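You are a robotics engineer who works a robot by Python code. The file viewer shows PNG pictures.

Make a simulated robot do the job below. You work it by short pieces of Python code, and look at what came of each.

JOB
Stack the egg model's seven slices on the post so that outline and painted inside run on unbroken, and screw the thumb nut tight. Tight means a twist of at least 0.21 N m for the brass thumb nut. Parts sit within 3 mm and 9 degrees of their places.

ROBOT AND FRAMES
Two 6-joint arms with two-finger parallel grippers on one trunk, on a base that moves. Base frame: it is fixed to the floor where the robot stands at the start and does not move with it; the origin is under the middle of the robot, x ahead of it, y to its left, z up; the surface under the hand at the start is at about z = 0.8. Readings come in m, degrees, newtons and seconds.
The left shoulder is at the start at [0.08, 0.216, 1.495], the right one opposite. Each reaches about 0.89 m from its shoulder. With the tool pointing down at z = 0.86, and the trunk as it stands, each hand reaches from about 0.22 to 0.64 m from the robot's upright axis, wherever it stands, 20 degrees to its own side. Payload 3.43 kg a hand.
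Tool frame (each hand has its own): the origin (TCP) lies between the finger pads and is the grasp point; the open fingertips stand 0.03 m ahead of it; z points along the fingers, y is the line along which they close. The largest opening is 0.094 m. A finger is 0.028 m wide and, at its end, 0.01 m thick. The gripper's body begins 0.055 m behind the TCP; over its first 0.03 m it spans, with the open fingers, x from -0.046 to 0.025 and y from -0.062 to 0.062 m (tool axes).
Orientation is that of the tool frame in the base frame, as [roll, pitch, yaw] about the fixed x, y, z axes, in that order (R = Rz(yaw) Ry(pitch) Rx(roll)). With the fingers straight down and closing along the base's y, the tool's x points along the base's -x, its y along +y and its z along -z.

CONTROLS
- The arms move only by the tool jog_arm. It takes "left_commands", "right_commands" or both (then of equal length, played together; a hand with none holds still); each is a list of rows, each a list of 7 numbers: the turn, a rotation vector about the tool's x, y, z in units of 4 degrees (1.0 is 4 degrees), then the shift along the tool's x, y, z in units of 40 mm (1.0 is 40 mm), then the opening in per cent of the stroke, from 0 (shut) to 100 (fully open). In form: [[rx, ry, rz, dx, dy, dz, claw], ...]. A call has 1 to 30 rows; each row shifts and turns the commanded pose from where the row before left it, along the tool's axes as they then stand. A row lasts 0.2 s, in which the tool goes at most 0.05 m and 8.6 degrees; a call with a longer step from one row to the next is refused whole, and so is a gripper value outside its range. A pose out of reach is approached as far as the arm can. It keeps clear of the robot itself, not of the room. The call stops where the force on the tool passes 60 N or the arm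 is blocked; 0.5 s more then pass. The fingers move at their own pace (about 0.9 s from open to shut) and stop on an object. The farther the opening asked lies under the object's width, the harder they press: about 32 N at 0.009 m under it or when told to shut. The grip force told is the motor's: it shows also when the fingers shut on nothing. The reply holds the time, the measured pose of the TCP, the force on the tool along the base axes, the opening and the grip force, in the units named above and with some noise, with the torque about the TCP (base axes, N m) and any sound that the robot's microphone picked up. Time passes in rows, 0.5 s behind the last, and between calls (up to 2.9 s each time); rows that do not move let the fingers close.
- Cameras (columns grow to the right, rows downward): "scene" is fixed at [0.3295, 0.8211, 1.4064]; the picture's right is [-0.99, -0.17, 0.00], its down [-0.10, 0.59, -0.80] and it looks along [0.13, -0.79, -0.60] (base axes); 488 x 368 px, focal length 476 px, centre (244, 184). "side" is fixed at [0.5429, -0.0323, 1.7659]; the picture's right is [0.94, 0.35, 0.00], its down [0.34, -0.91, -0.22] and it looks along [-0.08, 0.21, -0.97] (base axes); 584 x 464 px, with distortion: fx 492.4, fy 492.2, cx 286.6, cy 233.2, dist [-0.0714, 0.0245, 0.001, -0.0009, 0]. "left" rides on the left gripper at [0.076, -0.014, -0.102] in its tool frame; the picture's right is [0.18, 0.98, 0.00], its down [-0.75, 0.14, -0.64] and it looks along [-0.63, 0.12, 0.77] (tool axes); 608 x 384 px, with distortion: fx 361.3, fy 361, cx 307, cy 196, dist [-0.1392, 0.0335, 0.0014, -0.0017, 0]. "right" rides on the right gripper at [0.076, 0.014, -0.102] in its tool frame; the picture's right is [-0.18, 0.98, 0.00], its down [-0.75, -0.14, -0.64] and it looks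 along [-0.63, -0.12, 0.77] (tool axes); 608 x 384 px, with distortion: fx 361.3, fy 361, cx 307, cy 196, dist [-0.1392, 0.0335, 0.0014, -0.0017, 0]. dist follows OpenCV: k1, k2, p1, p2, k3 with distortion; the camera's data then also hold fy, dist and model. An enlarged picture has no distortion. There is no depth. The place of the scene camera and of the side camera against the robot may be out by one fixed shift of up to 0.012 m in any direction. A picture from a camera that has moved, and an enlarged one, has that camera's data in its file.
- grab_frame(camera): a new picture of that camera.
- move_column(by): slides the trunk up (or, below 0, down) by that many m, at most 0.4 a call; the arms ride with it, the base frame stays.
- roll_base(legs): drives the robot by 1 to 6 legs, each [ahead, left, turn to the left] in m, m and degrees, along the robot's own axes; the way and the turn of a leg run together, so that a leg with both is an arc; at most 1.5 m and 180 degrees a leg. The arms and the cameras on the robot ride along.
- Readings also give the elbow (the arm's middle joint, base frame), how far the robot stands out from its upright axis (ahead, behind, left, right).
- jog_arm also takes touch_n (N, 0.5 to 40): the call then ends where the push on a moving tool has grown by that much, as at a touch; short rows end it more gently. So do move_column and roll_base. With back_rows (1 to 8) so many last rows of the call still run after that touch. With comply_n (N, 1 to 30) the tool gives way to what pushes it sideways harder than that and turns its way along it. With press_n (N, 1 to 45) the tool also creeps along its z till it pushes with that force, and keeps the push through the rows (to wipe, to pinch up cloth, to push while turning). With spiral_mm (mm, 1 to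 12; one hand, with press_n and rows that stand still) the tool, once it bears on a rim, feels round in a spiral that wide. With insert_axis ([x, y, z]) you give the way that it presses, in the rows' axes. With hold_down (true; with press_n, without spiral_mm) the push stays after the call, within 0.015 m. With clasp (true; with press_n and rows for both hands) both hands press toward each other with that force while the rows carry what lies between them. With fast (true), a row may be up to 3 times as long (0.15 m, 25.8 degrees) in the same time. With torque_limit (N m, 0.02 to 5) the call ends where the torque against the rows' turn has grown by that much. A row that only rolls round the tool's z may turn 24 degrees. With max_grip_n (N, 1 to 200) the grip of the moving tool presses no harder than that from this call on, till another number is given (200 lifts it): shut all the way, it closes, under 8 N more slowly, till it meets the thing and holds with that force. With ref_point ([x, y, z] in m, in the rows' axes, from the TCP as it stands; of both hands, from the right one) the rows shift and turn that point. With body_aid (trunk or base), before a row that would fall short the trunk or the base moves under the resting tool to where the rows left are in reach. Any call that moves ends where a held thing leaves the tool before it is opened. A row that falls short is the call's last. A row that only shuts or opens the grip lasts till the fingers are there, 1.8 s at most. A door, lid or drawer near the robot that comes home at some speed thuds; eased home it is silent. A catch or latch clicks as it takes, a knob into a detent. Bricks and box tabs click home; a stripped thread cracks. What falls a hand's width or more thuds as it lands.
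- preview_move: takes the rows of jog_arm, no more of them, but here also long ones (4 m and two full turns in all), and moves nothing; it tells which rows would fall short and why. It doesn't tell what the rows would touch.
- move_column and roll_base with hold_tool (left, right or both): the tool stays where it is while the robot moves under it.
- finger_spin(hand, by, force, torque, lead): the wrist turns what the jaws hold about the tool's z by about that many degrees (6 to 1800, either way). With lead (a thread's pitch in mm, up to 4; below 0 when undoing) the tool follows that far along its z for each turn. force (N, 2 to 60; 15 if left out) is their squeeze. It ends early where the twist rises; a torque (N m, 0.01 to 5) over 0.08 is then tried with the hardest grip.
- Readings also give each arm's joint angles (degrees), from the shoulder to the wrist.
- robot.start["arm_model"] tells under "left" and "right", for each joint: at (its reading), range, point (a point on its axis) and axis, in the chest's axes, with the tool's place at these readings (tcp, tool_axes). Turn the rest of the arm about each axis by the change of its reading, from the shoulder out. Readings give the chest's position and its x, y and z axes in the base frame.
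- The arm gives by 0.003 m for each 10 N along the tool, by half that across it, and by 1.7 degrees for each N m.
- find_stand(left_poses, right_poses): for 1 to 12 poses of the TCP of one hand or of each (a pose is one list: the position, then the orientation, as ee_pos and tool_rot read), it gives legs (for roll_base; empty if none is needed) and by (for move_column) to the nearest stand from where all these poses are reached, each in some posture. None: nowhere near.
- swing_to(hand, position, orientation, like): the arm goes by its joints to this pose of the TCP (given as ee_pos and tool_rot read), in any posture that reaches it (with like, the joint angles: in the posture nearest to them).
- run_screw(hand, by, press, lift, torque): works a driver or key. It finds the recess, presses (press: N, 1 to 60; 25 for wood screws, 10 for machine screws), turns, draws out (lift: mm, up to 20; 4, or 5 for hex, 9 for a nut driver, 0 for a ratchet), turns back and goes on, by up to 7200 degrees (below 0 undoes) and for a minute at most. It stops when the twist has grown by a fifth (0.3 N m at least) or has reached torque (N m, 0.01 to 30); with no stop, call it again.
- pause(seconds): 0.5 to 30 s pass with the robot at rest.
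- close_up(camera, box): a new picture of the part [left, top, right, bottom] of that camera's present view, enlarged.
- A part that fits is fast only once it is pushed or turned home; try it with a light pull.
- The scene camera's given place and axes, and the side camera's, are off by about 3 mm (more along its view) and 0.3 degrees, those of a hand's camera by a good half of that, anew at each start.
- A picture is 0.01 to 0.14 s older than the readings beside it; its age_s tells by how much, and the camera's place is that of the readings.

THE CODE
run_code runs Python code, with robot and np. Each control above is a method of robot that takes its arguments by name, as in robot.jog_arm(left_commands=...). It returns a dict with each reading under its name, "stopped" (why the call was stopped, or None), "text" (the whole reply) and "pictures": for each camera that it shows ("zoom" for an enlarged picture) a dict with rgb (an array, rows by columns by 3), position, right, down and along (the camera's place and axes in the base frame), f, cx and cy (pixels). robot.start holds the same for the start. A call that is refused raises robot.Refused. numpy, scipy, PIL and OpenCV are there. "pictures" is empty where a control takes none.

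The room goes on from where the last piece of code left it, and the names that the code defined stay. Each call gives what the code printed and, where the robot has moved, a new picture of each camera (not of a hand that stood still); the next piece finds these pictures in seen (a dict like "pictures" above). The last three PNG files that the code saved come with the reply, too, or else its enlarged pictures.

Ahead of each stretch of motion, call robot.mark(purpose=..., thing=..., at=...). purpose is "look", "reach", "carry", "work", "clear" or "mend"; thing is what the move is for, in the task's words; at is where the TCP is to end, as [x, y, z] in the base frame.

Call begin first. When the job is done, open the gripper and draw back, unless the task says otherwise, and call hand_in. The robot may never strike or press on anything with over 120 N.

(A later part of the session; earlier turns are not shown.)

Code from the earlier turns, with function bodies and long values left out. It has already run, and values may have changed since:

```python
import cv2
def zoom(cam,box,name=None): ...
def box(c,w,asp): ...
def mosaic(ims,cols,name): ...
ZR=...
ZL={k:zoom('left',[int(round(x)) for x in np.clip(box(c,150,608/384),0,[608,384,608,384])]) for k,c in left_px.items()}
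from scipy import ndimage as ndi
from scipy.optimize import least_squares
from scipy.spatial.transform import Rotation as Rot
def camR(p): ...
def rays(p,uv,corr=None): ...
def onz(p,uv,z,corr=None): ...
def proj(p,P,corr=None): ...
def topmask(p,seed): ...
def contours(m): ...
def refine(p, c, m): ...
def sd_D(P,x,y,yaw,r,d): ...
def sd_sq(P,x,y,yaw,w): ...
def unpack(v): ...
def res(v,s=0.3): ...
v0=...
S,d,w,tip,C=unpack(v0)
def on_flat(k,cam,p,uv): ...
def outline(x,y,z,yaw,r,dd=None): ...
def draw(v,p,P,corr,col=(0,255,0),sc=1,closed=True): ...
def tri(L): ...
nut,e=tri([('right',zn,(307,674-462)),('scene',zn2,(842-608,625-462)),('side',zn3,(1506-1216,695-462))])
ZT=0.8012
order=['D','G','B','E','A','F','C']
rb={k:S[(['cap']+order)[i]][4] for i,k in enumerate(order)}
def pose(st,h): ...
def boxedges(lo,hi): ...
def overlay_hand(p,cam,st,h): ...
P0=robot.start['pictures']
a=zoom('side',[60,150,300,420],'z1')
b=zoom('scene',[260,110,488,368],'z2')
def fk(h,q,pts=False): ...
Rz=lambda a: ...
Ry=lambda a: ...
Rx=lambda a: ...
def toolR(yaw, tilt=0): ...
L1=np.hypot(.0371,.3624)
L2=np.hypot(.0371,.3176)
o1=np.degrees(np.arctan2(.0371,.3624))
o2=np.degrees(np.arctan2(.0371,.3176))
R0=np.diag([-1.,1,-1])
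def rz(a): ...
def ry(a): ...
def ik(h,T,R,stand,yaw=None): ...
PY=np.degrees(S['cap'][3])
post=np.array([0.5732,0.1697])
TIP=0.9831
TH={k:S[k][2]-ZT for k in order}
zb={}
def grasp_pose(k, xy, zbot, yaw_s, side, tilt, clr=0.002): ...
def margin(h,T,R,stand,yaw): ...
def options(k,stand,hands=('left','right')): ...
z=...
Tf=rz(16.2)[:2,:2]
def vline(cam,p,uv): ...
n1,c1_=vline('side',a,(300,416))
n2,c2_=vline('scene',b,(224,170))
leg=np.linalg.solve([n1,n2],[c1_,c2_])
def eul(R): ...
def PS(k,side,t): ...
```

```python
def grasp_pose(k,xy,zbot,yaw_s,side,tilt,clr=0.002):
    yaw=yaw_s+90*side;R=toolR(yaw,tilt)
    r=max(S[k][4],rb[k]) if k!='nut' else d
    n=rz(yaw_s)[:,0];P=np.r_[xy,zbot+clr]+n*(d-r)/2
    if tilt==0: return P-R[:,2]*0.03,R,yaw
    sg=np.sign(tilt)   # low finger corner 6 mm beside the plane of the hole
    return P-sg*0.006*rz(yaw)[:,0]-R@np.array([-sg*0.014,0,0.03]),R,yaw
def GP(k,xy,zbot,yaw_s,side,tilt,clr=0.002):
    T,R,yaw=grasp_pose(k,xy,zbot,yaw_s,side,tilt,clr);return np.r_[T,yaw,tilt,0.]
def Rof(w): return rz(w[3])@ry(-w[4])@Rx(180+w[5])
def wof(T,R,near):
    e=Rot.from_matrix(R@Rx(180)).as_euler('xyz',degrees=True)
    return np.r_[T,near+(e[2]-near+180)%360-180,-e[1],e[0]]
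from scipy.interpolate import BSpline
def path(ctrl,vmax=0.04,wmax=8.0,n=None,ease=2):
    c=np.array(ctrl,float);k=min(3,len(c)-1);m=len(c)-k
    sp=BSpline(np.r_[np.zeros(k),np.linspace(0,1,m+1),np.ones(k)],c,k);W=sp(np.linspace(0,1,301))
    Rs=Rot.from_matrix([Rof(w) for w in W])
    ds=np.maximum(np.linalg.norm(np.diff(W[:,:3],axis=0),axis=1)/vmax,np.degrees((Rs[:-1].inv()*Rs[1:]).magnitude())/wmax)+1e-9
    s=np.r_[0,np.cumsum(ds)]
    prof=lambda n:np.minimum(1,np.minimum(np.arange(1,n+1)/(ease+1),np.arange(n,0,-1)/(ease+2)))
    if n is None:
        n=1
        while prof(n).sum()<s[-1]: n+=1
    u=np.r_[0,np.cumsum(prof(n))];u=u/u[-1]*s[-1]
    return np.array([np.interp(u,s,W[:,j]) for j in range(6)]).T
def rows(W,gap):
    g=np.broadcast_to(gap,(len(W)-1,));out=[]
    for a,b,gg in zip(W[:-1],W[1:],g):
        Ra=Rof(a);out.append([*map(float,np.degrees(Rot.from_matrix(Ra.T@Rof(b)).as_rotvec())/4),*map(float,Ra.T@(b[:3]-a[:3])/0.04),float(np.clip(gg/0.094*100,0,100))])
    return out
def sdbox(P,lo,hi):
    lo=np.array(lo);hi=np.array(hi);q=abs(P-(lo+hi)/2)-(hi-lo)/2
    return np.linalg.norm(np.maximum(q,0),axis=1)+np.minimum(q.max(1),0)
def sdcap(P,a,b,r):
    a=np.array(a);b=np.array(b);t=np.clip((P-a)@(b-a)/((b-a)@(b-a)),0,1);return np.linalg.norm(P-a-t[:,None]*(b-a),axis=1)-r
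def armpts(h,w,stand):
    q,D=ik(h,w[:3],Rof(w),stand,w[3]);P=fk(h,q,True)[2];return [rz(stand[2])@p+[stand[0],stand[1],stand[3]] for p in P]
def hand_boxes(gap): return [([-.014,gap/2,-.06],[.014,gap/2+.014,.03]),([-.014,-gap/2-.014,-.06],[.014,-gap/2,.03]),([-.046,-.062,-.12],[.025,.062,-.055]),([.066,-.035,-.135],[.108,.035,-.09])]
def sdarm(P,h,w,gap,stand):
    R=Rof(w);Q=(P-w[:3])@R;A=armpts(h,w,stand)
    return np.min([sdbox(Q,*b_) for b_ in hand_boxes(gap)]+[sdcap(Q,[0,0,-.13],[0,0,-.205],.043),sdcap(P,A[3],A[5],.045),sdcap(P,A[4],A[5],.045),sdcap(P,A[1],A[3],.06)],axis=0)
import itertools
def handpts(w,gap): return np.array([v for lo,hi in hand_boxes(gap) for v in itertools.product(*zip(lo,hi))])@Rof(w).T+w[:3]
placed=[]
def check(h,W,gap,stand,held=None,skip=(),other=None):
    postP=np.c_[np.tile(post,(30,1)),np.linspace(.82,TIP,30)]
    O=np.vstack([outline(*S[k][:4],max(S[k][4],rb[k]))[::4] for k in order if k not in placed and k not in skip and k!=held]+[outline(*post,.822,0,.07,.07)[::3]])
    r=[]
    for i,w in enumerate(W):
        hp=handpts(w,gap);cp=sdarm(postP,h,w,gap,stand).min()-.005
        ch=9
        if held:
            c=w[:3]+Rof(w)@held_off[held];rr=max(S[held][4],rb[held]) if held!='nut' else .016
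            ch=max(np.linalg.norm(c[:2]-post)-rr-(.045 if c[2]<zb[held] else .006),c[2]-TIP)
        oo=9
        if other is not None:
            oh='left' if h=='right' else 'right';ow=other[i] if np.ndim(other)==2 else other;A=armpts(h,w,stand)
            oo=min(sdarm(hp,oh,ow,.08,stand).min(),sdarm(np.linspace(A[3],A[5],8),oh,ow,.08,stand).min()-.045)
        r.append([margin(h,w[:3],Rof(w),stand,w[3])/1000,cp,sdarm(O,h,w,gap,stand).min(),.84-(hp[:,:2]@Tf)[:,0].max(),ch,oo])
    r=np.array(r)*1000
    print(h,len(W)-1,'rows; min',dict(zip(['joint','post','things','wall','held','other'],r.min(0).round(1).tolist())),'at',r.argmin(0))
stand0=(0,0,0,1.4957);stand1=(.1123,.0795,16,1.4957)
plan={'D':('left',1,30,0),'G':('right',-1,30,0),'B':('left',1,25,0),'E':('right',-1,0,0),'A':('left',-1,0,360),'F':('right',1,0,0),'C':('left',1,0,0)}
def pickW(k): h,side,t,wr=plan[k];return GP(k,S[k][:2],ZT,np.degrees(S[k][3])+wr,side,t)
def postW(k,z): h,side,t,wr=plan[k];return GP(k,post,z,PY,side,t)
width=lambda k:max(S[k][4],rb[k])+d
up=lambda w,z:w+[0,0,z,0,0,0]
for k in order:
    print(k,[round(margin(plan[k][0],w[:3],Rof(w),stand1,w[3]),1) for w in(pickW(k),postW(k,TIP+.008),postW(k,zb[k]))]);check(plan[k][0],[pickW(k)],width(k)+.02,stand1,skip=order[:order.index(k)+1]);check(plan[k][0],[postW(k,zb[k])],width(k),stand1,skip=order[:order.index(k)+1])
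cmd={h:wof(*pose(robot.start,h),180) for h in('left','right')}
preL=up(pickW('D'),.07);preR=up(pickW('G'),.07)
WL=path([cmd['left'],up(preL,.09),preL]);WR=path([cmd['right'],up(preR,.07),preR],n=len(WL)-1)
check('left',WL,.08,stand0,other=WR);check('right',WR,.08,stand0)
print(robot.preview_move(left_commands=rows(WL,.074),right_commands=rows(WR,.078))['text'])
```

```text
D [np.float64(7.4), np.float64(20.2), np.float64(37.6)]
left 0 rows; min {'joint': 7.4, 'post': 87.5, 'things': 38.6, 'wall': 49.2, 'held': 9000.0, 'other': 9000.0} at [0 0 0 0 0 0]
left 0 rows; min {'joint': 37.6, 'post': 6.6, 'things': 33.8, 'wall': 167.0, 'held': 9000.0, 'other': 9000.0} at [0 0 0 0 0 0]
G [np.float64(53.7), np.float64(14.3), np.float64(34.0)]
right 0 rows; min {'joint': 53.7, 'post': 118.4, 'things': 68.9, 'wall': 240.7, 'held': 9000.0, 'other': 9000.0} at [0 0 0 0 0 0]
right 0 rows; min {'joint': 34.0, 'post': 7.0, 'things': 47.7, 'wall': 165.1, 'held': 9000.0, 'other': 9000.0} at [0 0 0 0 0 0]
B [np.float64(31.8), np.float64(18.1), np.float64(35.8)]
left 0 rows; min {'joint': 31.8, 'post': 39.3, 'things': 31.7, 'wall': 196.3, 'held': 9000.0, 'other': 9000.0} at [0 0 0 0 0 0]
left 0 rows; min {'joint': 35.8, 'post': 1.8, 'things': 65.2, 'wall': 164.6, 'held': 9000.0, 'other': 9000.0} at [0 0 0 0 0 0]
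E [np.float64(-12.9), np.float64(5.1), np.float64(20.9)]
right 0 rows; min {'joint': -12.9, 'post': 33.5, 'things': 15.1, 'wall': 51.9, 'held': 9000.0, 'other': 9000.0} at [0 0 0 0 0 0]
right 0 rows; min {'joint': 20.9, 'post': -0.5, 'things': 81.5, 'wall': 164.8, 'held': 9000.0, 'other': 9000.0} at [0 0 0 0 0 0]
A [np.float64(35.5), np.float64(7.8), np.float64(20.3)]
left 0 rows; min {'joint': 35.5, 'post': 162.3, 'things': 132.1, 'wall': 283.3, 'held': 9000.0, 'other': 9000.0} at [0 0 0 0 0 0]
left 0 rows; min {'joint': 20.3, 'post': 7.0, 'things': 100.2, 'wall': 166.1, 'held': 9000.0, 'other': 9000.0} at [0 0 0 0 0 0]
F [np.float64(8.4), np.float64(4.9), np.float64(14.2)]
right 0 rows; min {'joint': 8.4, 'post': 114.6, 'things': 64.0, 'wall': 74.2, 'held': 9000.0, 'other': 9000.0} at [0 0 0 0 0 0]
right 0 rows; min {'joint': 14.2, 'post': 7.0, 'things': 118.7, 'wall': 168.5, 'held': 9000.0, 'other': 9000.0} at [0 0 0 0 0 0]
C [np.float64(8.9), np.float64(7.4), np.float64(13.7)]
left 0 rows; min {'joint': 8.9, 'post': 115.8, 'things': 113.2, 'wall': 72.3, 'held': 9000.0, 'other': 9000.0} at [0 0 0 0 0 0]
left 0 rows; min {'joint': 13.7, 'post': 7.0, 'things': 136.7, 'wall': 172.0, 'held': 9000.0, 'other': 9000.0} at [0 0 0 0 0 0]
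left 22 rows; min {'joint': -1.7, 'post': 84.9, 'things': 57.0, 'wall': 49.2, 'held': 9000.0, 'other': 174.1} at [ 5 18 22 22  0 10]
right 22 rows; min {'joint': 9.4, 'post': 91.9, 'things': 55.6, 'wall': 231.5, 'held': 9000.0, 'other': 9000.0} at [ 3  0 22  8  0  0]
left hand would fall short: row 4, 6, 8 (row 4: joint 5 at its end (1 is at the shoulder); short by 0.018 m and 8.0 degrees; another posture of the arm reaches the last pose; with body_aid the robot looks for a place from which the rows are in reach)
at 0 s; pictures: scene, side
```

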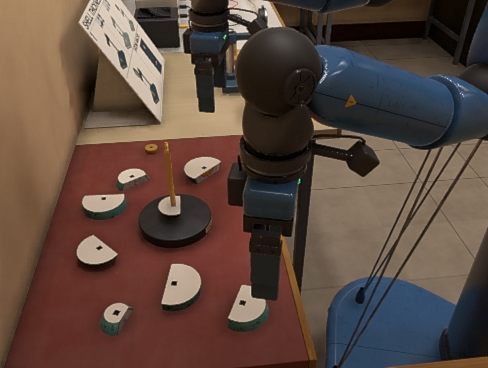

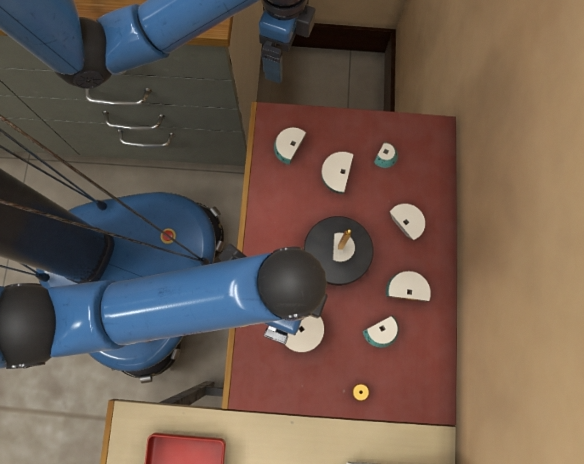

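```python
m1=np.r_[.46,.39,.995,250,0,0];m2=np.r_[preL[:2]+[-.03,.012],.96,318,18,0]
WL=path([cmd['left'],m1,m2,preL]);WR=path([cmd['right'],up(preR,.07),preR],n=len(WL)-1)
check('left',WL,.08,stand0,other=WR);check('right',WR,.08,stand0)
txt=robot.preview_move(left_commands=rows(WL,.074),right_commands=rows(WR,.078))['text'];print(txt)
log=[]
def report(r,hs):
    global last
    last=r
    print('t',r['time_s'],'stopped',r['stopped'],'chest',r['chest position'],[l for l in r['text'].split('\n') if 'sound' in l or 'heard' in l])
    for h in hs:
        m=wof(*pose(r,h),cmd[h][3]);print(' ',h,'at',m[:3].round(4),m[3:].round(1),'err mm',((m-cmd[h])[:3]*1000).round(1),'deg',(m-cmd[h])[3:].round(1),'F',r[h+'_contact_force'],'M',r[h+'_wrist_torque'],'gap',r[h+'_finger_gap'],'grip',r[h+'_grasp_force'])
def go(moves,**kw):
    r=robot.jog_arm(**{h+'_commands':rows(W,g) for h,(W,g) in moves.items()},**kw)
    for h,(W,g) in moves.items(): cmd[h]=np.array(W[-1])
    log.append(r['text']);report(r,moves);return r
if 'short' not in txt:
    robot.mark(purpose='reach',thing='first and second egg slices',at=[float(x) for x in preL[:3]])
    r=go({'left':(WL,.074),'right':(WR,.078)});print(r['text'])
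```

```text
left 22 rows; min {'joint': 0.6, 'post': 85.1, 'things': 57.0, 'wall': 49.2, 'held': 9000.0, 'other': 173.3} at [ 0 19 22 22  0 11]
right 22 rows; min {'joint': 9.4, 'post': 91.9, 'things': 55.6, 'wall': 231.5, 'held': 9000.0, 'other': 9000.0} at [ 3  0 22  8  0  0]
every row is in reach
t 4.9 stopped None chest [-0.0001, 0.0, 1.4957] []
  left at [0.6822 0.2862 0.9045] [ 3.284e+02  2.990e+01 -3.000e-01] err mm [ 2.5  0.9 -1.7] deg [ 0.3 -0.1 -0.3] F [-0.4, 0.0, -0.5] M [-0.03, 0.01, -0.01] gap 0.0738 grip 0.1
  right at [ 0.5682 -0.0135  0.9066] [59.4 30.3 -0. ] err mm [ 2.3 -0.9  0.4] deg [ 0.1  0.3 -0. ] F [0.7, 0.3, 0.2] M [0.0, 0.02, 0.03] gap 0.078 grip 0.1
time_s: 4.9
left_ee_pos: [0.6822, 0.2862, 0.9045]
left_tool_rot: [179.7, -29.9, -31.6]
left_contact_force: [-0.4, 0.0, -0.5]
left_wrist_torque: [-0.03, 0.01, -0.01]
left_finger_gap: 0.0738
left_grasp_force: 0.1
left_joint angles: [13.7, 35.8, 0.0, 34.9, 27.1, -52.2, 121.3]
left_elbow: [0.3136, 0.2748, 1.2224]
right_ee_pos: [0.5682, -0.0135, 0.9066]
right_tool_rot: [180.0, -30.3, 59.4]
right_contact_force: [0.7, 0.3, 0.2]
right_wrist_torque: [0.0, 0.02, 0.03]
right_finger_gap: 0.078
right_grasp_force: 0.1
right_joint angles: [-14.7, 16.5, 0.0, 66.8, 23.4, -62.8, 128.4]
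right_elbow: [0.2111, -0.1805, 1.1585]
left joints allow a turn about the tool's z of: [290.0, -50.0]
right joints allow a turn about the tool's z of: [40.0, -300.0]
trunk travel left (down, up): [-0.826, 0.014]
robot x, y, heading: [0.0005, -0.0027, 0.0]
stands out: [0.729, 0.332, 0.401, 0.304]
chest position: [-0.0001, 0.0, 1.4957]
chest axes: [[1.0, 0.0, -0.0003], [0.0, 1.0, 0.0], [0.0003, 0.0, 1.0]]
at 5 s; pictures: scene, right, left, side
```

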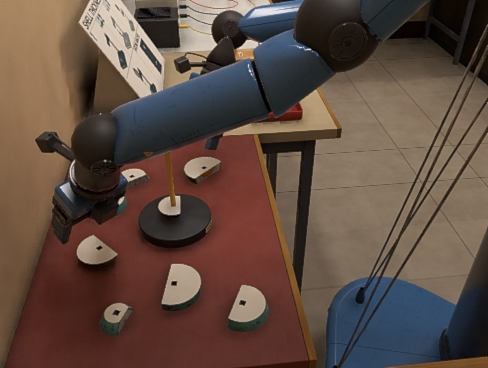

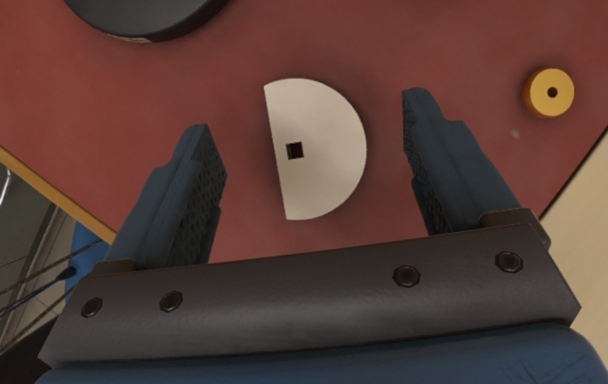

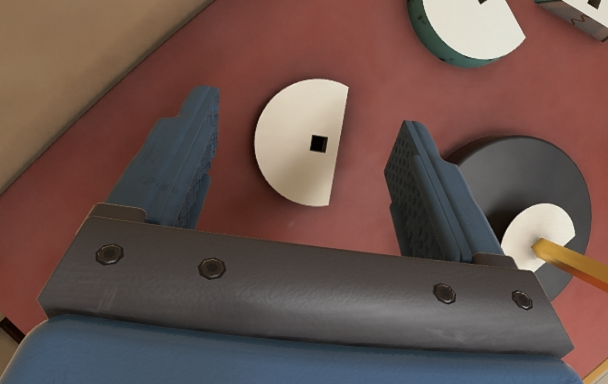

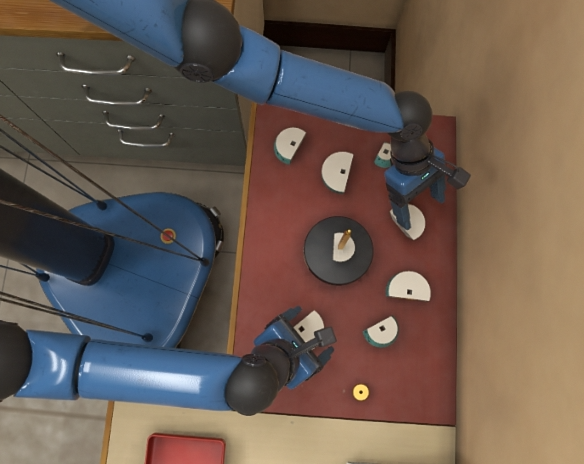

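```python
SZ={'side':(584,464),'scene':(488,368),'left':(608,384),'right':(608,384)}
def zoom_at(cam,P,pad=1.25,full=None,minw=60):
    full=full or robot.grab_frame(camera=cam)['pictures'][cam]
    uv=proj(full,P,C[cam]);lo,hi=uv.min(0),uv.max(0);c=(lo+hi)/2;Wd,Hd=SZ[cam]
    wd=min(Wd,max(minw,(hi-lo)[0]*pad,(hi-lo)[1]*pad*Wd/Hd));ht=wd*Hd/Wd
    c=np.clip(c,[wd/2,ht/2],[Wd-wd/2,Hd-ht/2])
    return zoom(cam,[int(round(x)) for x in (c[0]-wd/2,c[1]-ht/2,c[0]+wd/2,c[1]+ht/2)])
def observe(cam,k,s=None,seedoff=(-.6,0)):
    x,y,z,yaw,r=S[k] if s is None else s
    p=zoom_at(cam,outline(x,y,z,yaw,r))
    sd=proj(p,np.array([x,y,z])+rz(np.degrees(yaw))@np.r_[seedoff,0]*r,C[cam])[0].astype(int)
    m=topmask(p,sd);o,i=contours(m)
    o=refine(p,o,m)[::4]; i=refine(p,i,m)[::2] if i is not None and len(i)>40 and k!='cap' else None
    return dict(cam=cam,k=k,p=p,o=o,i=i)
def showobs(L,name='v',cols=3):
    vis=[]
    for o in L:
        v=o['p']['rgb'].copy()
        for q in o['o']: cv2.circle(v,tuple(int(x) for x in q),1,(0,255,0),-1)
        for q in (o['i'] if o['i'] is not None else []): cv2.circle(v,tuple(int(x) for x in q),1,(0,0,255),-1)
        vis.append(v)
    mosaic(vis,cols,name)
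rob=lambda e,s:np.sign(e)*np.sqrt(np.log1p((e/s)**2))*s
def fit_flat(L,s0,fixz=False):
    s0=np.array(s0,float)
    def f(v,s):
        z=s0[2] if fixz else v[2];R=[]
        for o in L:
            R.append(sd_D(onz(o['p'],o['o'],z,C[o['cam']]),v[0],v[1],v[3],s0[4],d))
            if o['i'] is not None: R.append(sd_sq(onz(o['p'],o['i'],z,C[o['cam']]),v[0],v[1],v[3],HW))
        return rob(np.concatenate(R)*1000,s)
    v=s0[:4]
    for s in(4,1,.2): so=least_squares(f,v,args=(s,),x_scale=.001);v=so.x
    return np.r_[v,s0[4]],np.median(abs(so.fun))
HW=v0[41]
new=[observe('left','D'),observe('right','G'),observe('left','cap',seedoff=(-.3,.6)),observe('left','E',seedoff=(-.6,0)),observe('side','cap'),observe('scene','A')]
showobs(new,'v1')
for o in new:
    s,e=fit_flat([o],S[o['k']]);print(o['cam'],o['k'],((s-S[o['k']])[:3]*1000).round(2),np.degrees(s-S[o['k']])[3].round(2),e.round(3))
MT={'left':np.array([.076,-.014,-.102]),'right':np.array([.076,.014,-.102])}
MR={}
for h,sg in(('left',1),('right',-1)):
    rr=np.array([sg*.1843,.9829,0]);al=np.array([-.630,sg*.1181,.7675]);rr/=np.linalg.norm(rr);al-=rr*(al@rr);al/=np.linalg.norm(al);MR[h]=np.array([rr,np.cross(al,rr),al]).T
def w_from_cam(h,p):
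    R=camR(p)@MR[h].T;return wof(np.array(p['position'])-R@MT[h],R,cmd[h][3])
def w_from_q(h,r):
    T,R=fk(h,r[h+'_joint angles']);A=np.array(r['chest axes']).T;return wof(A@T+r['chest position'],A@R,cmd[h][3])
np.set_printoptions(suppress=True,precision=4,linewidth=160)
for h,o in(('left',new[0]),('right',new[1])):
    print(h,'cmd',cmd[h],'\n cam',w_from_cam(h,o['p']),'\n seen',w_from_cam(h,seen[h]),'\n q',w_from_q(h,last),'\n start',w_from_cam(h,P0[h]),w_from_q(h,robot.start))
```

```text
left D [ 2.11 -0.81 -1.1 ] 0.09 0.028
right G [ 3.18 -1.98 -0.62] -0.05 0.027
left cap [ 2.01 -1.15 -1.4 ] 0.06 0.063
left E [  1.03 -23.99 -42.57] 56.45 0.41
side cap [ 0.03  0.22 -1.09] 0.05 0.035
scene A [0.03 0.25 0.19] 0.01 0.023
left cmd [  0.6797   0.2853   0.9062 328.0627  30.       0.    ] 
 cam [  0.6819   0.286    0.9046 328.3699  29.868   -0.4125] 
 seen [  0.6819   0.286    0.9046 328.3699  29.868   -0.4125] 
 q [  0.6803   0.286    0.906  328.4251  29.9406  -0.4287] 
 start [  0.3659   0.4267   1.0276 180.0004  -0.0348  -0.0415] [  0.3654   0.427    1.0288 180.      -0.      -0.    ]
right cmd [ 0.5659 -0.0126  0.9062 59.3401 30.      0.    ] 
 cam [ 0.5684 -0.0136  0.907  59.3303 30.0343 -0.105 ] 
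 seen [ 0.5684 -0.0136  0.907  59.3303 30.0343 -0.105 ] 
 q [ 0.567  -0.0129  0.9078 59.2774 30.2259 -0.001 ] 
 start [  0.5244   0.0274   1.0288 179.9997   0.0262   0.0416] [  0.5237   0.0264   1.0286 180.       0.0031   0.0048]
at 5 s; pictures: v1.png
```

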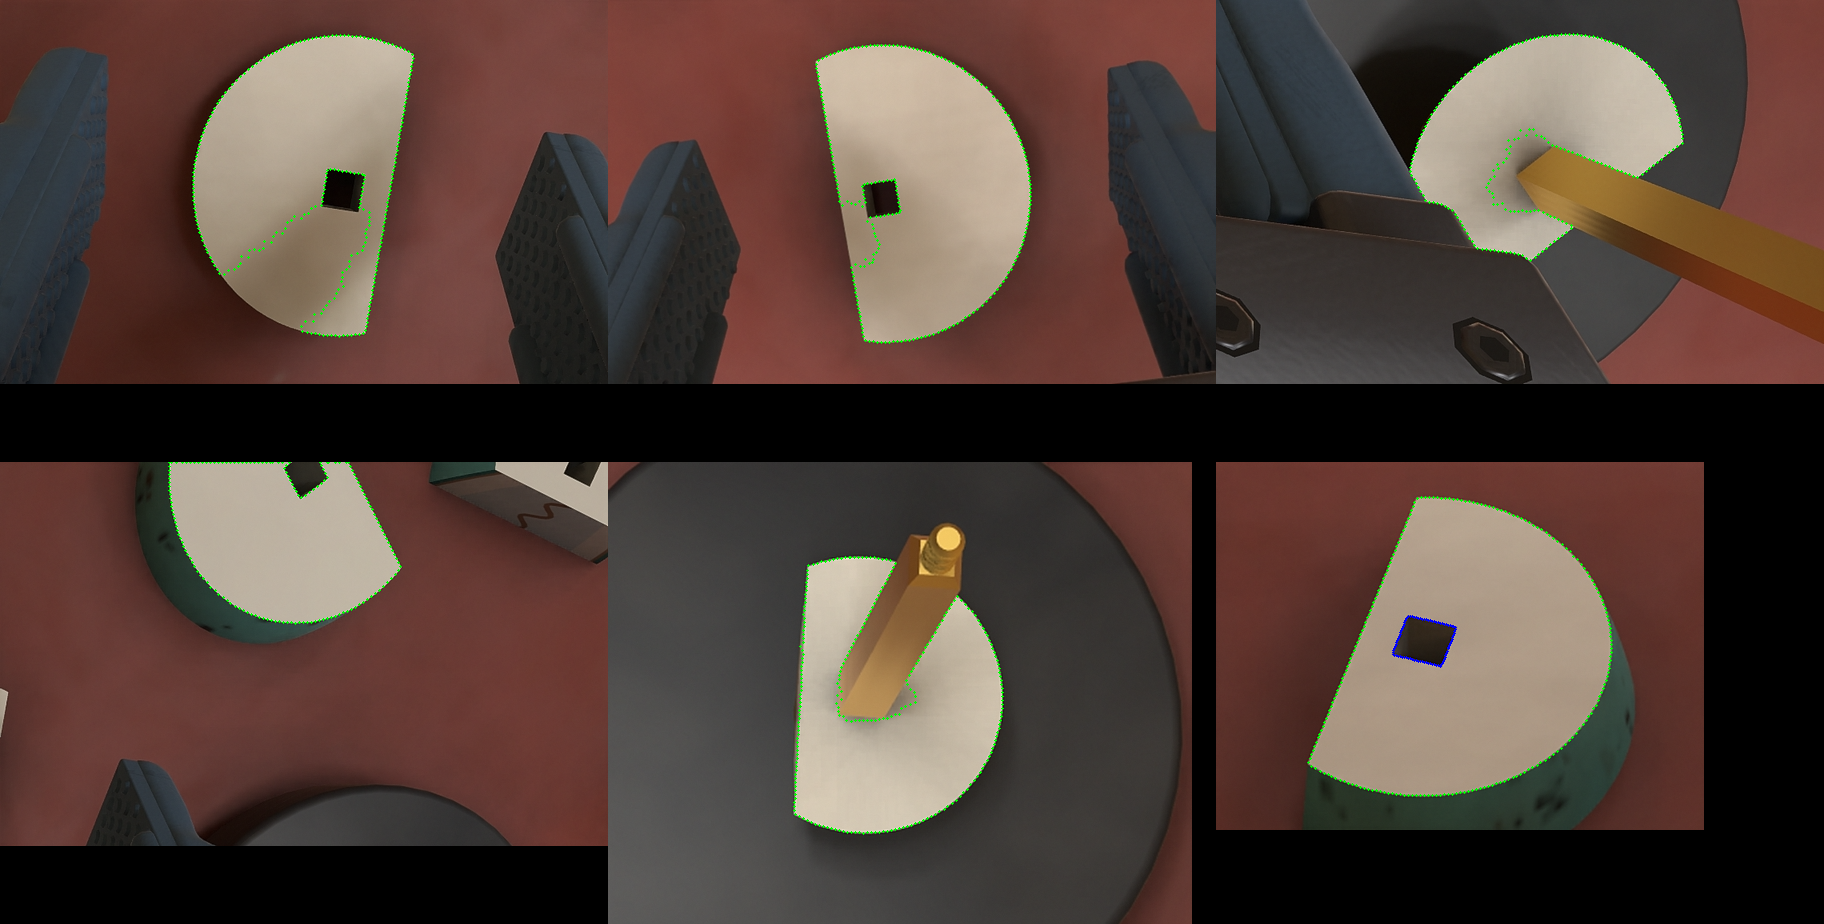

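```python
def topmask(p,seed,th=.6):
    im=cv2.GaussianBlur(p['rgb'].astype(np.float32),(0,0),0.8)+1
    c=im[seed[1]-3:seed[1]+4,seed[0]-3:seed[0]+4].reshape(-1,3).mean(0)
    q=im/c;m=(q.mean(2)>th)&(q[...,1]/q[...,0]>.84)&(q[...,2]/q[...,0]>.72)&(q[...,1]/q[...,0]<1.2)
    m=ndi.binary_opening(m,iterations=1);lab,n=ndi.label(m);return lab==lab[seed[1],seed[0]]
def intool(h,p):
    q=dict(p);q['position']=MT[h];q['right'],q['down'],q['along']=MR[h].T;return q
vis=[];FZ={}
for h in('left','right'):
    g=last[h+'_finger_gap']
    for sg in(-1,1):
        Pf=np.array([[.014,sg*g/2,-.01],[.014,sg*g/2,.03],[-.014,sg*g/2,.03],[-.014,sg*g/2,-.01]])
        p=intool(h,zoom_at(h,Pf,1.2,full=intool(h,seen[h])));FZ[h,sg]=p;v=np.clip(p['rgb']*2.,0,255).astype(np.uint8)
        draw(v,p,Pf,C[h]);draw(v,p,Pf,None,(255,255,0));vis.append(v)
mosaic(vis,2,'v2')
```

```text
at 5 s; pictures: v2.png
```

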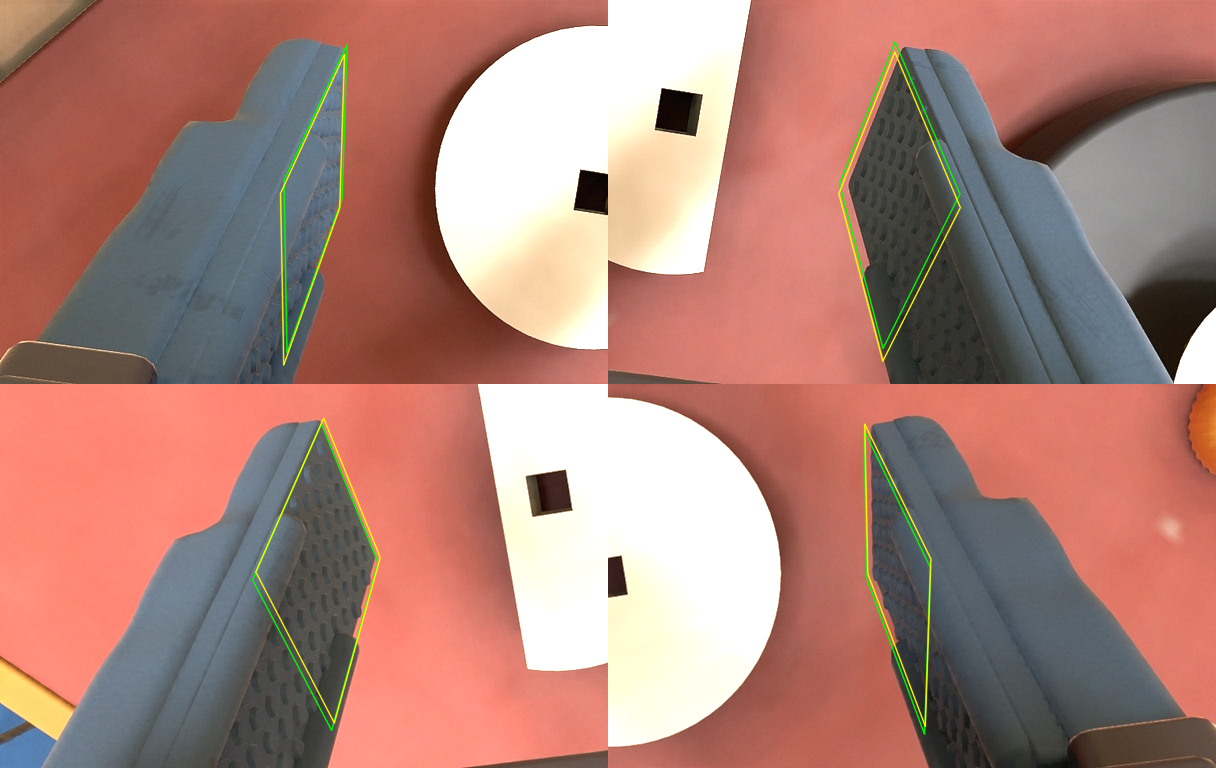

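```python
C['left']=np.array([-.0005,0,0,0,0,0.]);C['right']=np.array([-.0004,0,0,0,0,0.])
def hand_boxes(gap): return [([-.014,gap/2,-.06],[.014,gap/2+.011,.03]),([-.014,-gap/2-.011,-.06],[.014,-gap/2,.03]),([-.015,gap/2,-.07],[.015,gap/2+.023,.012]),([-.015,-gap/2-.023,-.07],[.015,-gap/2,.012]),([-.046,-.062,-.12],[.025,.062,-.055]),([.066,-.035,-.135],[.108,.035,-.09])]
for u in(0,.33,.66,1):
    s_=tuple(np.array(stand0)*(1-u)+np.array(stand1)*u);check('left',[preL],.074,s_,other=preR);check('right',[preR],.078,s_)
robot.mark(purpose='reach',thing='egg slices and post (step up to the table)',at=[float(x) for x in preL[:3]])
r=robot.roll_base(legs=[[0.1227,0.0633,16]],hold_tool='both');print(r['text']);report(r,['left','right'])
```

```text
left 0 rows; min {'joint': 7.2, 'post': 87.5, 'things': 56.3, 'wall': 49.2, 'held': 9000.0, 'other': 213.5} at [0 0 0 0 0 0]
right 0 rows; min {'joint': 37.4, 'post': 130.1, 'things': 55.4, 'wall': 240.7, 'held': 9000.0, 'other': 9000.0} at [0 0 0 0 0 0]
left 0 rows; min {'joint': 16.4, 'post': 87.5, 'things': 56.3, 'wall': 49.2, 'held': 9000.0, 'other': 213.5} at [0 0 0 0 0 0]
right 0 rows; min {'joint': 44.7, 'post': 130.1, 'things': 55.4, 'wall': 240.7, 'held': 9000.0, 'other': 9000.0} at [0 0 0 0 0 0]
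left 0 rows; min {'joint': 24.4, 'post': 87.5, 'things': 56.3, 'wall': 49.2, 'held': 9000.0, 'other': 213.5} at [0 0 0 0 0 0]
right 0 rows; min {'joint': 44.9, 'post': 130.1, 'things': 55.4, 'wall': 240.7, 'held': 9000.0, 'other': 9000.0} at [0 0 0 0 0 0]
left 0 rows; min {'joint': 31.7, 'post': 87.5, 'things': 56.3, 'wall': 49.2, 'held': 9000.0, 'other': 213.5} at [0 0 0 0 0 0]
right 0 rows; min {'joint': 42.5, 'post': 130.1, 'things': 55.4, 'wall': 240.7, 'held': 9000.0, 'other': 9000.0} at [0 0 0 0 0 0]
time_s: 8.4
left_ee_pos: [0.683, 0.2833, 0.9057]
left_tool_rot: [-179.9, -29.9, -32.1]
left_contact_force: [-0.3, 0.1, 0.6]
left_wrist_torque: [-0.03, -0.01, 0.01]
left_finger_gap: 0.0738
left_grasp_force: 0.0
left_joint angles: [-12.1, 19.4, 0.0, 62.2, 20.1, -58.2, 137.1]
left_elbow: [0.2873, 0.3194, 1.1672]
right_ee_pos: [0.5702, -0.0144, 0.9071]
right_tool_rot: [180.0, -30.3, 59.3]
right_contact_force: [0.1, -1.3, 0.9]
right_wrist_torque: [0.0, 0.0, 0.02]
right_finger_gap: 0.078
right_grasp_force: 0.2
right_joint angles: [15.1, -13.7, 0.0, 101.2, 26.6, -72.6, 116.8]
right_elbow: [0.2002, -0.1092, 1.1327]
trunk travel left (down, up): [-0.826, 0.014]
robot x, y, heading: [0.1164, 0.0785, 15.8]
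stands out: [0.655, 0.386, 0.382, 0.372]
chest position: [0.1145, 0.079, 1.4954]
chest axes: [[0.9623, 0.272, 0.0001], [-0.272, 0.9623, 0.0004], [0.0, -0.0004, 1.0]]
t 8.4 stopped None chest [0.1145, 0.079, 1.4954] []
  left at [0.683  0.2833 0.9057] [327.9  29.9   0.1] err mm [ 3.3 -2.  -0.5] deg [-0.2 -0.1  0.1] F [-0.3, 0.1, 0.6] M [-0.03, -0.01, 0.01] gap 0.0738 grip 0.0
  right at [ 0.5702 -0.0144  0.9071] [59.3 30.3 -0. ] err mm [ 4.3 -1.8  0.9] deg [-0.   0.3 -0. ] F [0.1, -1.3, 0.9] M [0.0, 0.0, 0.02] gap 0.078 grip 0.2
at 8 s; pictures: scene, side
```

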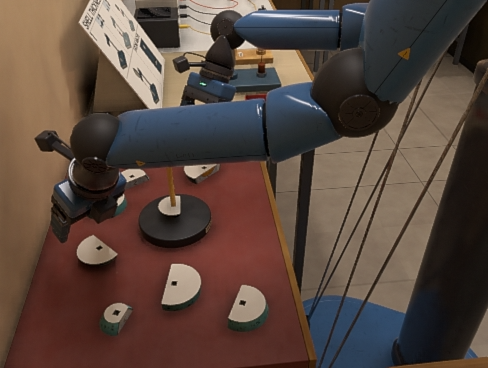

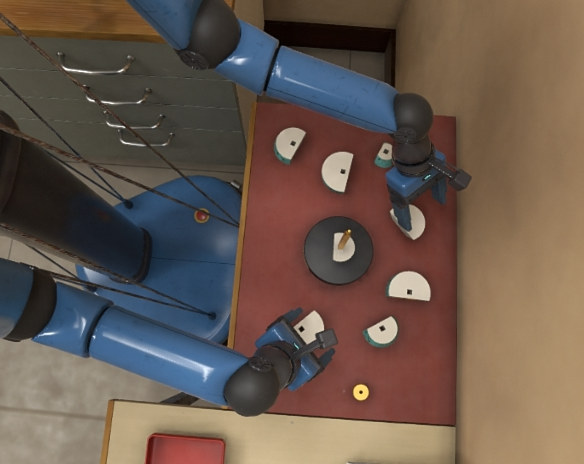

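```python
stand=(.1145,.079,15.8,1.4954)
def locate(h,k,s=None,seedoff=(-.6,0),show=None):
    s0=S[k] if s is None else s
    o=observe(h,k,s0,seedoff);s,e=fit_flat([o],s0);w=w_from_cam(h,o['p'])
    dy=np.degrees(s0[3]-s[3]);wt=w.copy();wt[:3]=s0[:3]+rz(dy)@(w[:3]-s[:3]);wt[3]+=dy
    print('locate',h,k,'res',e.round(3),'true-cmd',((wt-cmd[h])[:3]*1000).round(2),(wt-cmd[h])[3:].round(2),'true-reported',((wt-w)[:3]*1000).round(2))
    if show is not None: show.append(o)
    return wt
L=[]
wl=locate('left','D',show=L);locate('left','cap',seedoff=(-.3,.6),show=L);wr=locate('right','G',show=L)
showobs(L,'v1')
for h,w in(('left',wl),('right',wr)): print(h,'true-q',((w-w_from_q(h,last))[:3]*1000).round(2),(w-w_from_q(h,last))[3:])
```

```text
locate left D res 0.02 true-cmd [1.32 0.18 0.5 ] [-0.26 -0.15 -0.02] true-reported [-2.24  1.95  2.97]
locate left cap res 0.065 true-cmd [1.3  0.37 0.52] [-0.18 -0.15 -0.02] true-reported [-2.26  2.13  2.99]
locate right G res 0.021 true-cmd [ 3.13 -0.62  0.55] [-0.09  0.1  -0.02] true-reported [-0.86  1.98 -0.5 ]
left true-q [-1.32  1.77  1.1 ] [-0.086  -0.0794 -0.0389]
right true-q [0.81 1.97 0.35] [ 0.0998  0.0129 -0.0569]
at 8 s; pictures: v1.png
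```

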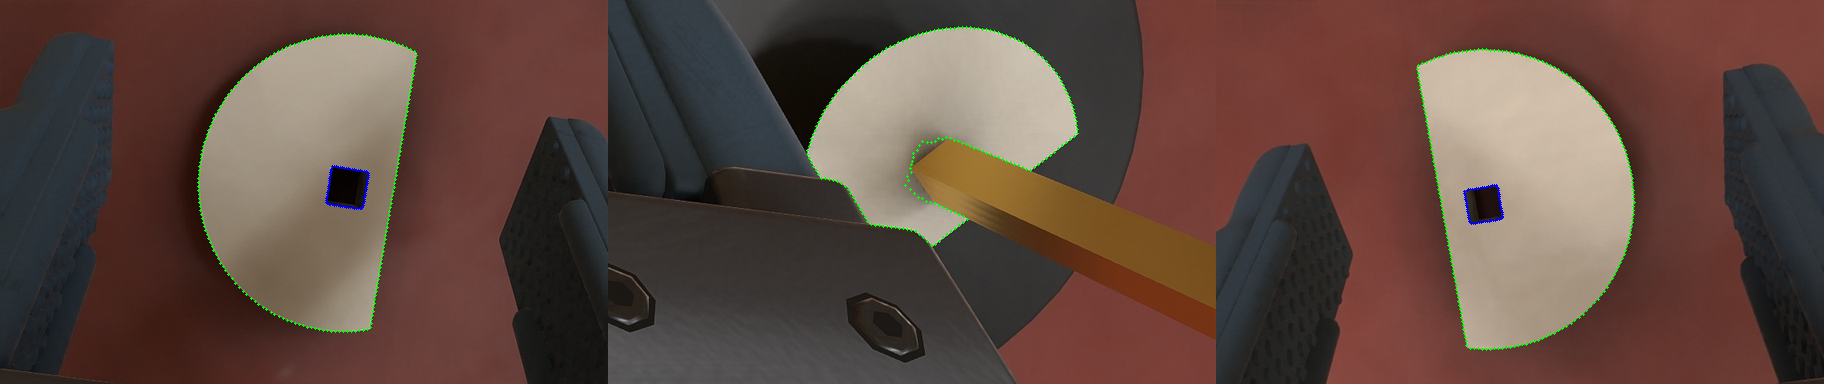

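```python
cmd['left']=wl;cmd['right']=wr
fl=lambda w:[float(x) for x in w[:3]]
def shut(h,n=15):
    return go({h:(np.array([cmd[h],cmd[h]]),0.0)},max_grip_n=n)
w=pickW('D')
robot.mark(purpose='reach',thing='egg slice 1',at=fl(w))
r=go({'left':(path([cmd['left'],w],vmax=.025),.064)})
wl=locate('left','D')
if np.linalg.norm((wl-w)[:3])<.002:
    cmd['left']=np.r_[wl[:3],w[3:]];r=shut('left')
```

```text
t 10.1 stopped None chest [0.1117, 0.0781, 1.4958] []
  left at [0.6872 0.2835 0.8468] [326.9  30.7   2.5] err mm [ 7.5 -1.8 10.6] deg [-1.2  0.7  2.5] F [-5.5, -1.9, 30.7] M [0.74, -0.48, 0.08] gap 0.0634 grip 0.0
locate left D res 0.0 true-cmd [ -48.7   -17.18 -144.63] [33.42  0.75  2.53] true-reported [ -55.67  -14.48 -156.39]
at 10 s; pictures: scene, left, side, 080_zoom.png
```

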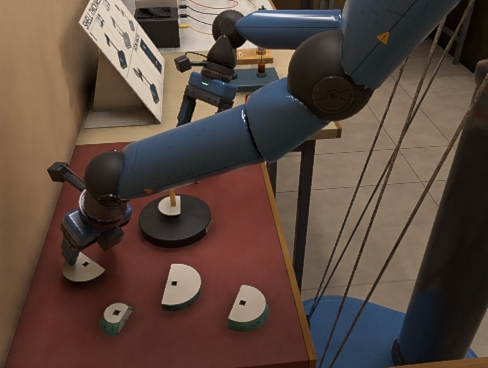

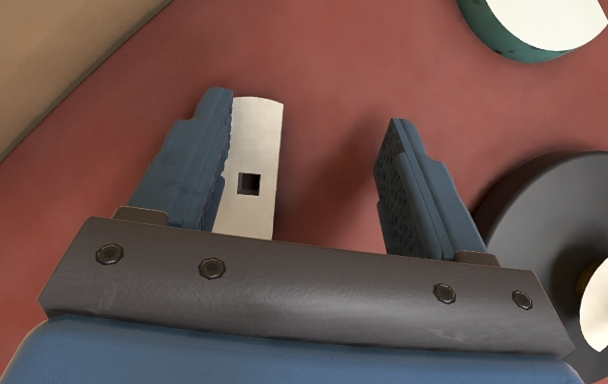

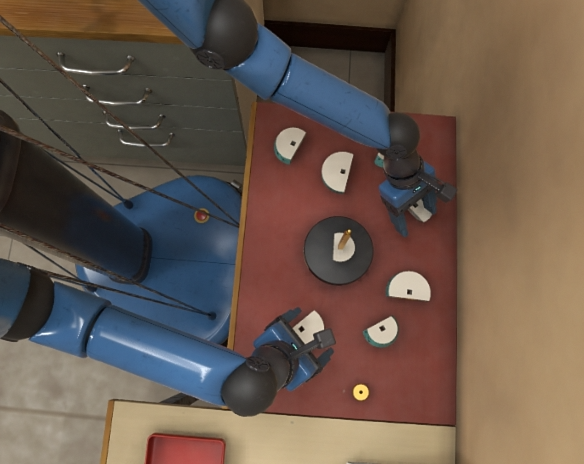

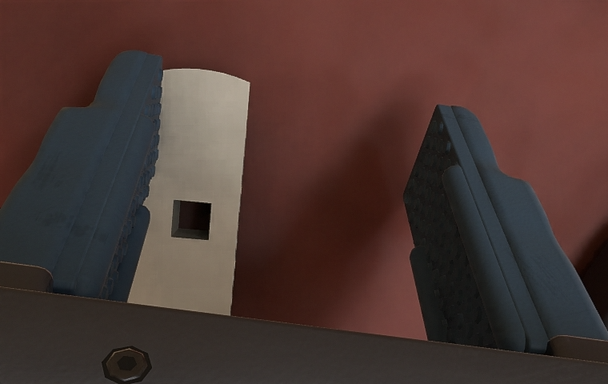

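```python
print(log[-1])
print(w)
Wd=path([up(w,.0705)+[.0013,.0002,0,-.26,-.15,-.02],w],vmax=.025);print(Wd);print(np.array(rows(Wd,.064)))
a=zoom('scene',[40,195,160,295]);b=zoom('side',[370,170,460,245]);mosaic([a['rgb'],b['rgb']],2,'v1')
```

```text
time_s: 10.1
left_ee_pos: [0.6872, 0.2835, 0.8468]
left_tool_rot: [-177.5, -30.7, -33.1]
left_contact_force: [-5.5, -1.9, 30.7]
left_wrist_torque: [0.74, -0.48, 0.08]
left_finger_gap: 0.0634
left_grasp_force: 0.0
left_joint angles: [-12.5, 25.0, 0.0, 41.6, 23.7, -42.3, 130.1]
left_elbow: [0.3216, 0.3221, 1.183]
right_ee_pos: [0.5689, -0.0153, 0.9071]
right_tool_rot: [179.8, -30.2, 59.3]
right_contact_force: [0.1, -0.8, 0.2]
right_wrist_torque: [0.03, -0.01, 0.01]
right_finger_gap: 0.078
right_grasp_force: 0.1
right_joint angles: [15.1, -13.6, 0.0, 101.1, 26.7, -72.4, 116.8]
right_elbow: [0.2002, -0.1092, 1.1327]
left joints allow a turn about the tool's z of: [300.0, -40.0]
trunk travel left (down, up): [-0.826, 0.014]
robot x, y, heading: [0.1163, 0.0784, 15.8]
stands out: [0.654, 0.386, 0.382, 0.372]
chest position: [0.1117, 0.0781, 1.4958]
chest axes: [[0.9623, 0.2719, 0.0034], [-0.2719, 0.9623, 0.0005], [-0.0031, -0.0014, 1.0]]
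[  0.6797   0.2853   0.8362 328.0627  30.       0.    ]
[[  0.681    0.2855   0.9067 327.8027  29.85    -0.02  ]
 [  0.6809   0.2855   0.9    327.8275  29.8643  -0.0181]
 [  0.6807   0.2855   0.8865 327.877   29.8929  -0.0143]
 [  0.6803   0.2854   0.8664 327.9513  29.9357  -0.0086]
 [  0.68     0.2854   0.8513 328.007   29.9679  -0.0043]
 [  0.6798   0.2853   0.8412 328.0441  29.9893  -0.0014]
 [  0.6797   0.2853   0.8362 328.0627  30.       0.    ]]
[[ 0.0036  0.0036 -0.0054 -0.0856  0.002   0.1444 68.0851]
 [ 0.0071  0.0071 -0.0107 -0.1713  0.004   0.2888 68.0851]
 [ 0.0107  0.0107 -0.0161 -0.2571  0.006   0.433  68.0851]
 [ 0.008   0.008  -0.0121 -0.1931  0.0046  0.3246 68.0851]
 [ 0.0054  0.0054 -0.008  -0.1289  0.003   0.2163 68.0851]
 [ 0.0027  0.0027 -0.004  -0.0645  0.0015  0.1081 68.0851]]
at 10 s; pictures: v1.png
```

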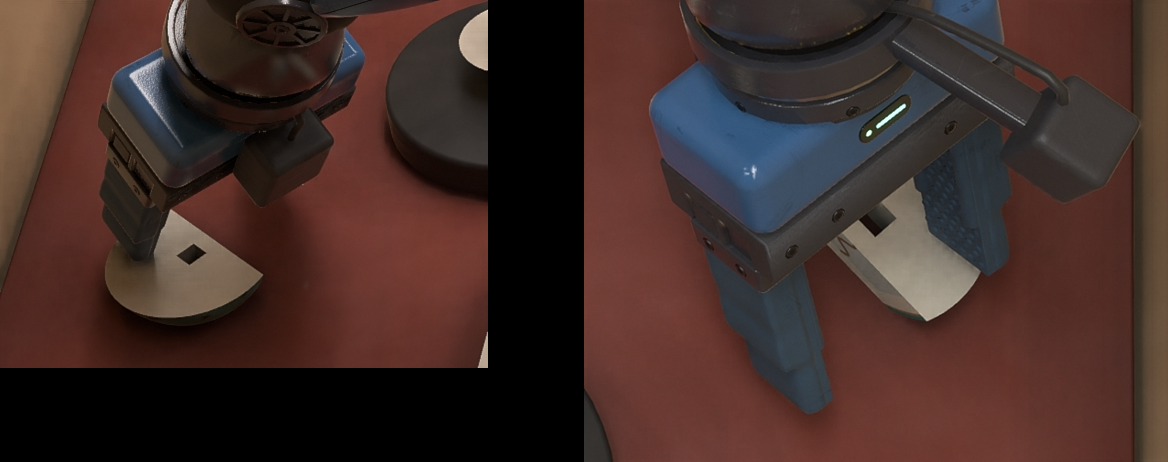

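```python
def obs_from(cam,p,seed,k):
    m=topmask(p,seed);o,i=contours(m);o=refine(p,o,m)[::3];i=refine(p,i,m)[::2] if i is not None and len(i)>40 else None
    return dict(cam=cam,k=k,p=p,o=o,i=i)
oa=obs_from('scene',a,(190,295),'D')
c=onz(a,(191,254),S['D'][2],C['scene'])[0]
s,e=fit_flat([oa],np.r_[c,S['D'][3:]],fixz=True);print(s,np.degrees(s[3]),e,(s-S['D'])[:3]*1000)
print(w_from_q('left',last),w_from_cam('left',seen['left']))
for ww in Wd: print(ik('left',ww[:3],Rof(ww),stand,ww[3]))
```

```text
[0.6873 0.3098 0.8844 4.2166 0.0379] 241.5952042438855 0.0940247391423005 [ 6.8743 40.1757 65.8826]
[  0.6866   0.2843   0.8491 326.8867  30.7971   2.4299] [  0.6867   0.2826   0.8479 326.8286  30.7466   2.5316]
(array([-11.8659,  19.1536,   0.    ,  62.8816,  20.0875, -58.7951, 136.9261]), np.float64(0.6193072457982557))
(array([-11.869 ,  19.4843,   0.    ,  61.1325,  20.3908, -57.443 , 136.3735]), np.float64(0.623657886181855))
(array([-11.8753,  20.2819,   0.    ,  57.3881,  21.0904, -54.6445, 135.1658]), np.float64(0.6324850593515037))
(array([-11.8849,  21.9001,   0.    ,  50.9808,  22.457 , -50.1324, 132.9981]), np.float64(0.6460275933566245))
(array([-11.8921,  23.5783,   0.    ,  45.2676,  23.8742, -46.3742, 130.9255]), np.float64(0.6564102911180516))
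(array([-11.897 ,  25.0353,   0.    ,  40.7759,  25.1357, -43.5805, 129.1802]), np.float64(0.6634345820087397))
(array([-11.8994,  25.9133,   0.    ,  38.2223,  25.9164, -42.0524, 128.135 ]), np.float64(0.6669765070059152))
at 10 s; pictures: none, as the robot has not moved
```

```python
S['D']=np.r_[s[:2],S['D'][2],s[3:]]
w=pickW('D');c0=cmd['left']
W=path([c0,up(c0,.03),up(c0,.042),up(w,.04)],vmax=.02)
check('left',W[3:],.074,stand,skip=['D']);check('left',[w],.074,stand,skip=['D'])
robot.mark(purpose='mend',thing='egg slice 1',at=fl(W[-1]))
r=go({'left':(W,np.r_[[.064]*3,[.074]*(len(W)-4)])})
L=[];wl=locate('left','D',show=L);showobs(L,'v1')
print('true-q',((wl-w_from_q('left',last))[:3]*1000).round(2))
```

```text
left 4 rows; min {'joint': 19.3, 'post': 91.1, 'things': 41.4, 'wall': 31.7, 'held': 9000.0, 'other': 9000.0} at [0 0 0 4 0 0]
left 0 rows; min {'joint': 6.3, 'post': 123.5, 'things': 44.1, 'wall': 31.7, 'held': 9000.0, 'other': 9000.0} at [0 0 0 0 0 0]
t 11.9 stopped None chest [0.117, 0.0797, 1.4946] []
  left at [0.6872 0.3246 0.8757] [331.3  30.1   0.2] err mm [ 1.5 -0.8 -0.5] deg [-0.3  0.1  0.2] F [0.1, 0.2, -0.5] M [0.0, -0.01, -0.02] gap 0.074 grip 0.0
locate left D res 0.021 true-cmd [ 3.14 -0.88  0.95] [-0.06 -0.03  0.1 ] true-reported [0.57 1.54 1.98]
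true-q [-0.78  0.37  1.89]
at 12 s; pictures: scene, left, side, v1.png
```

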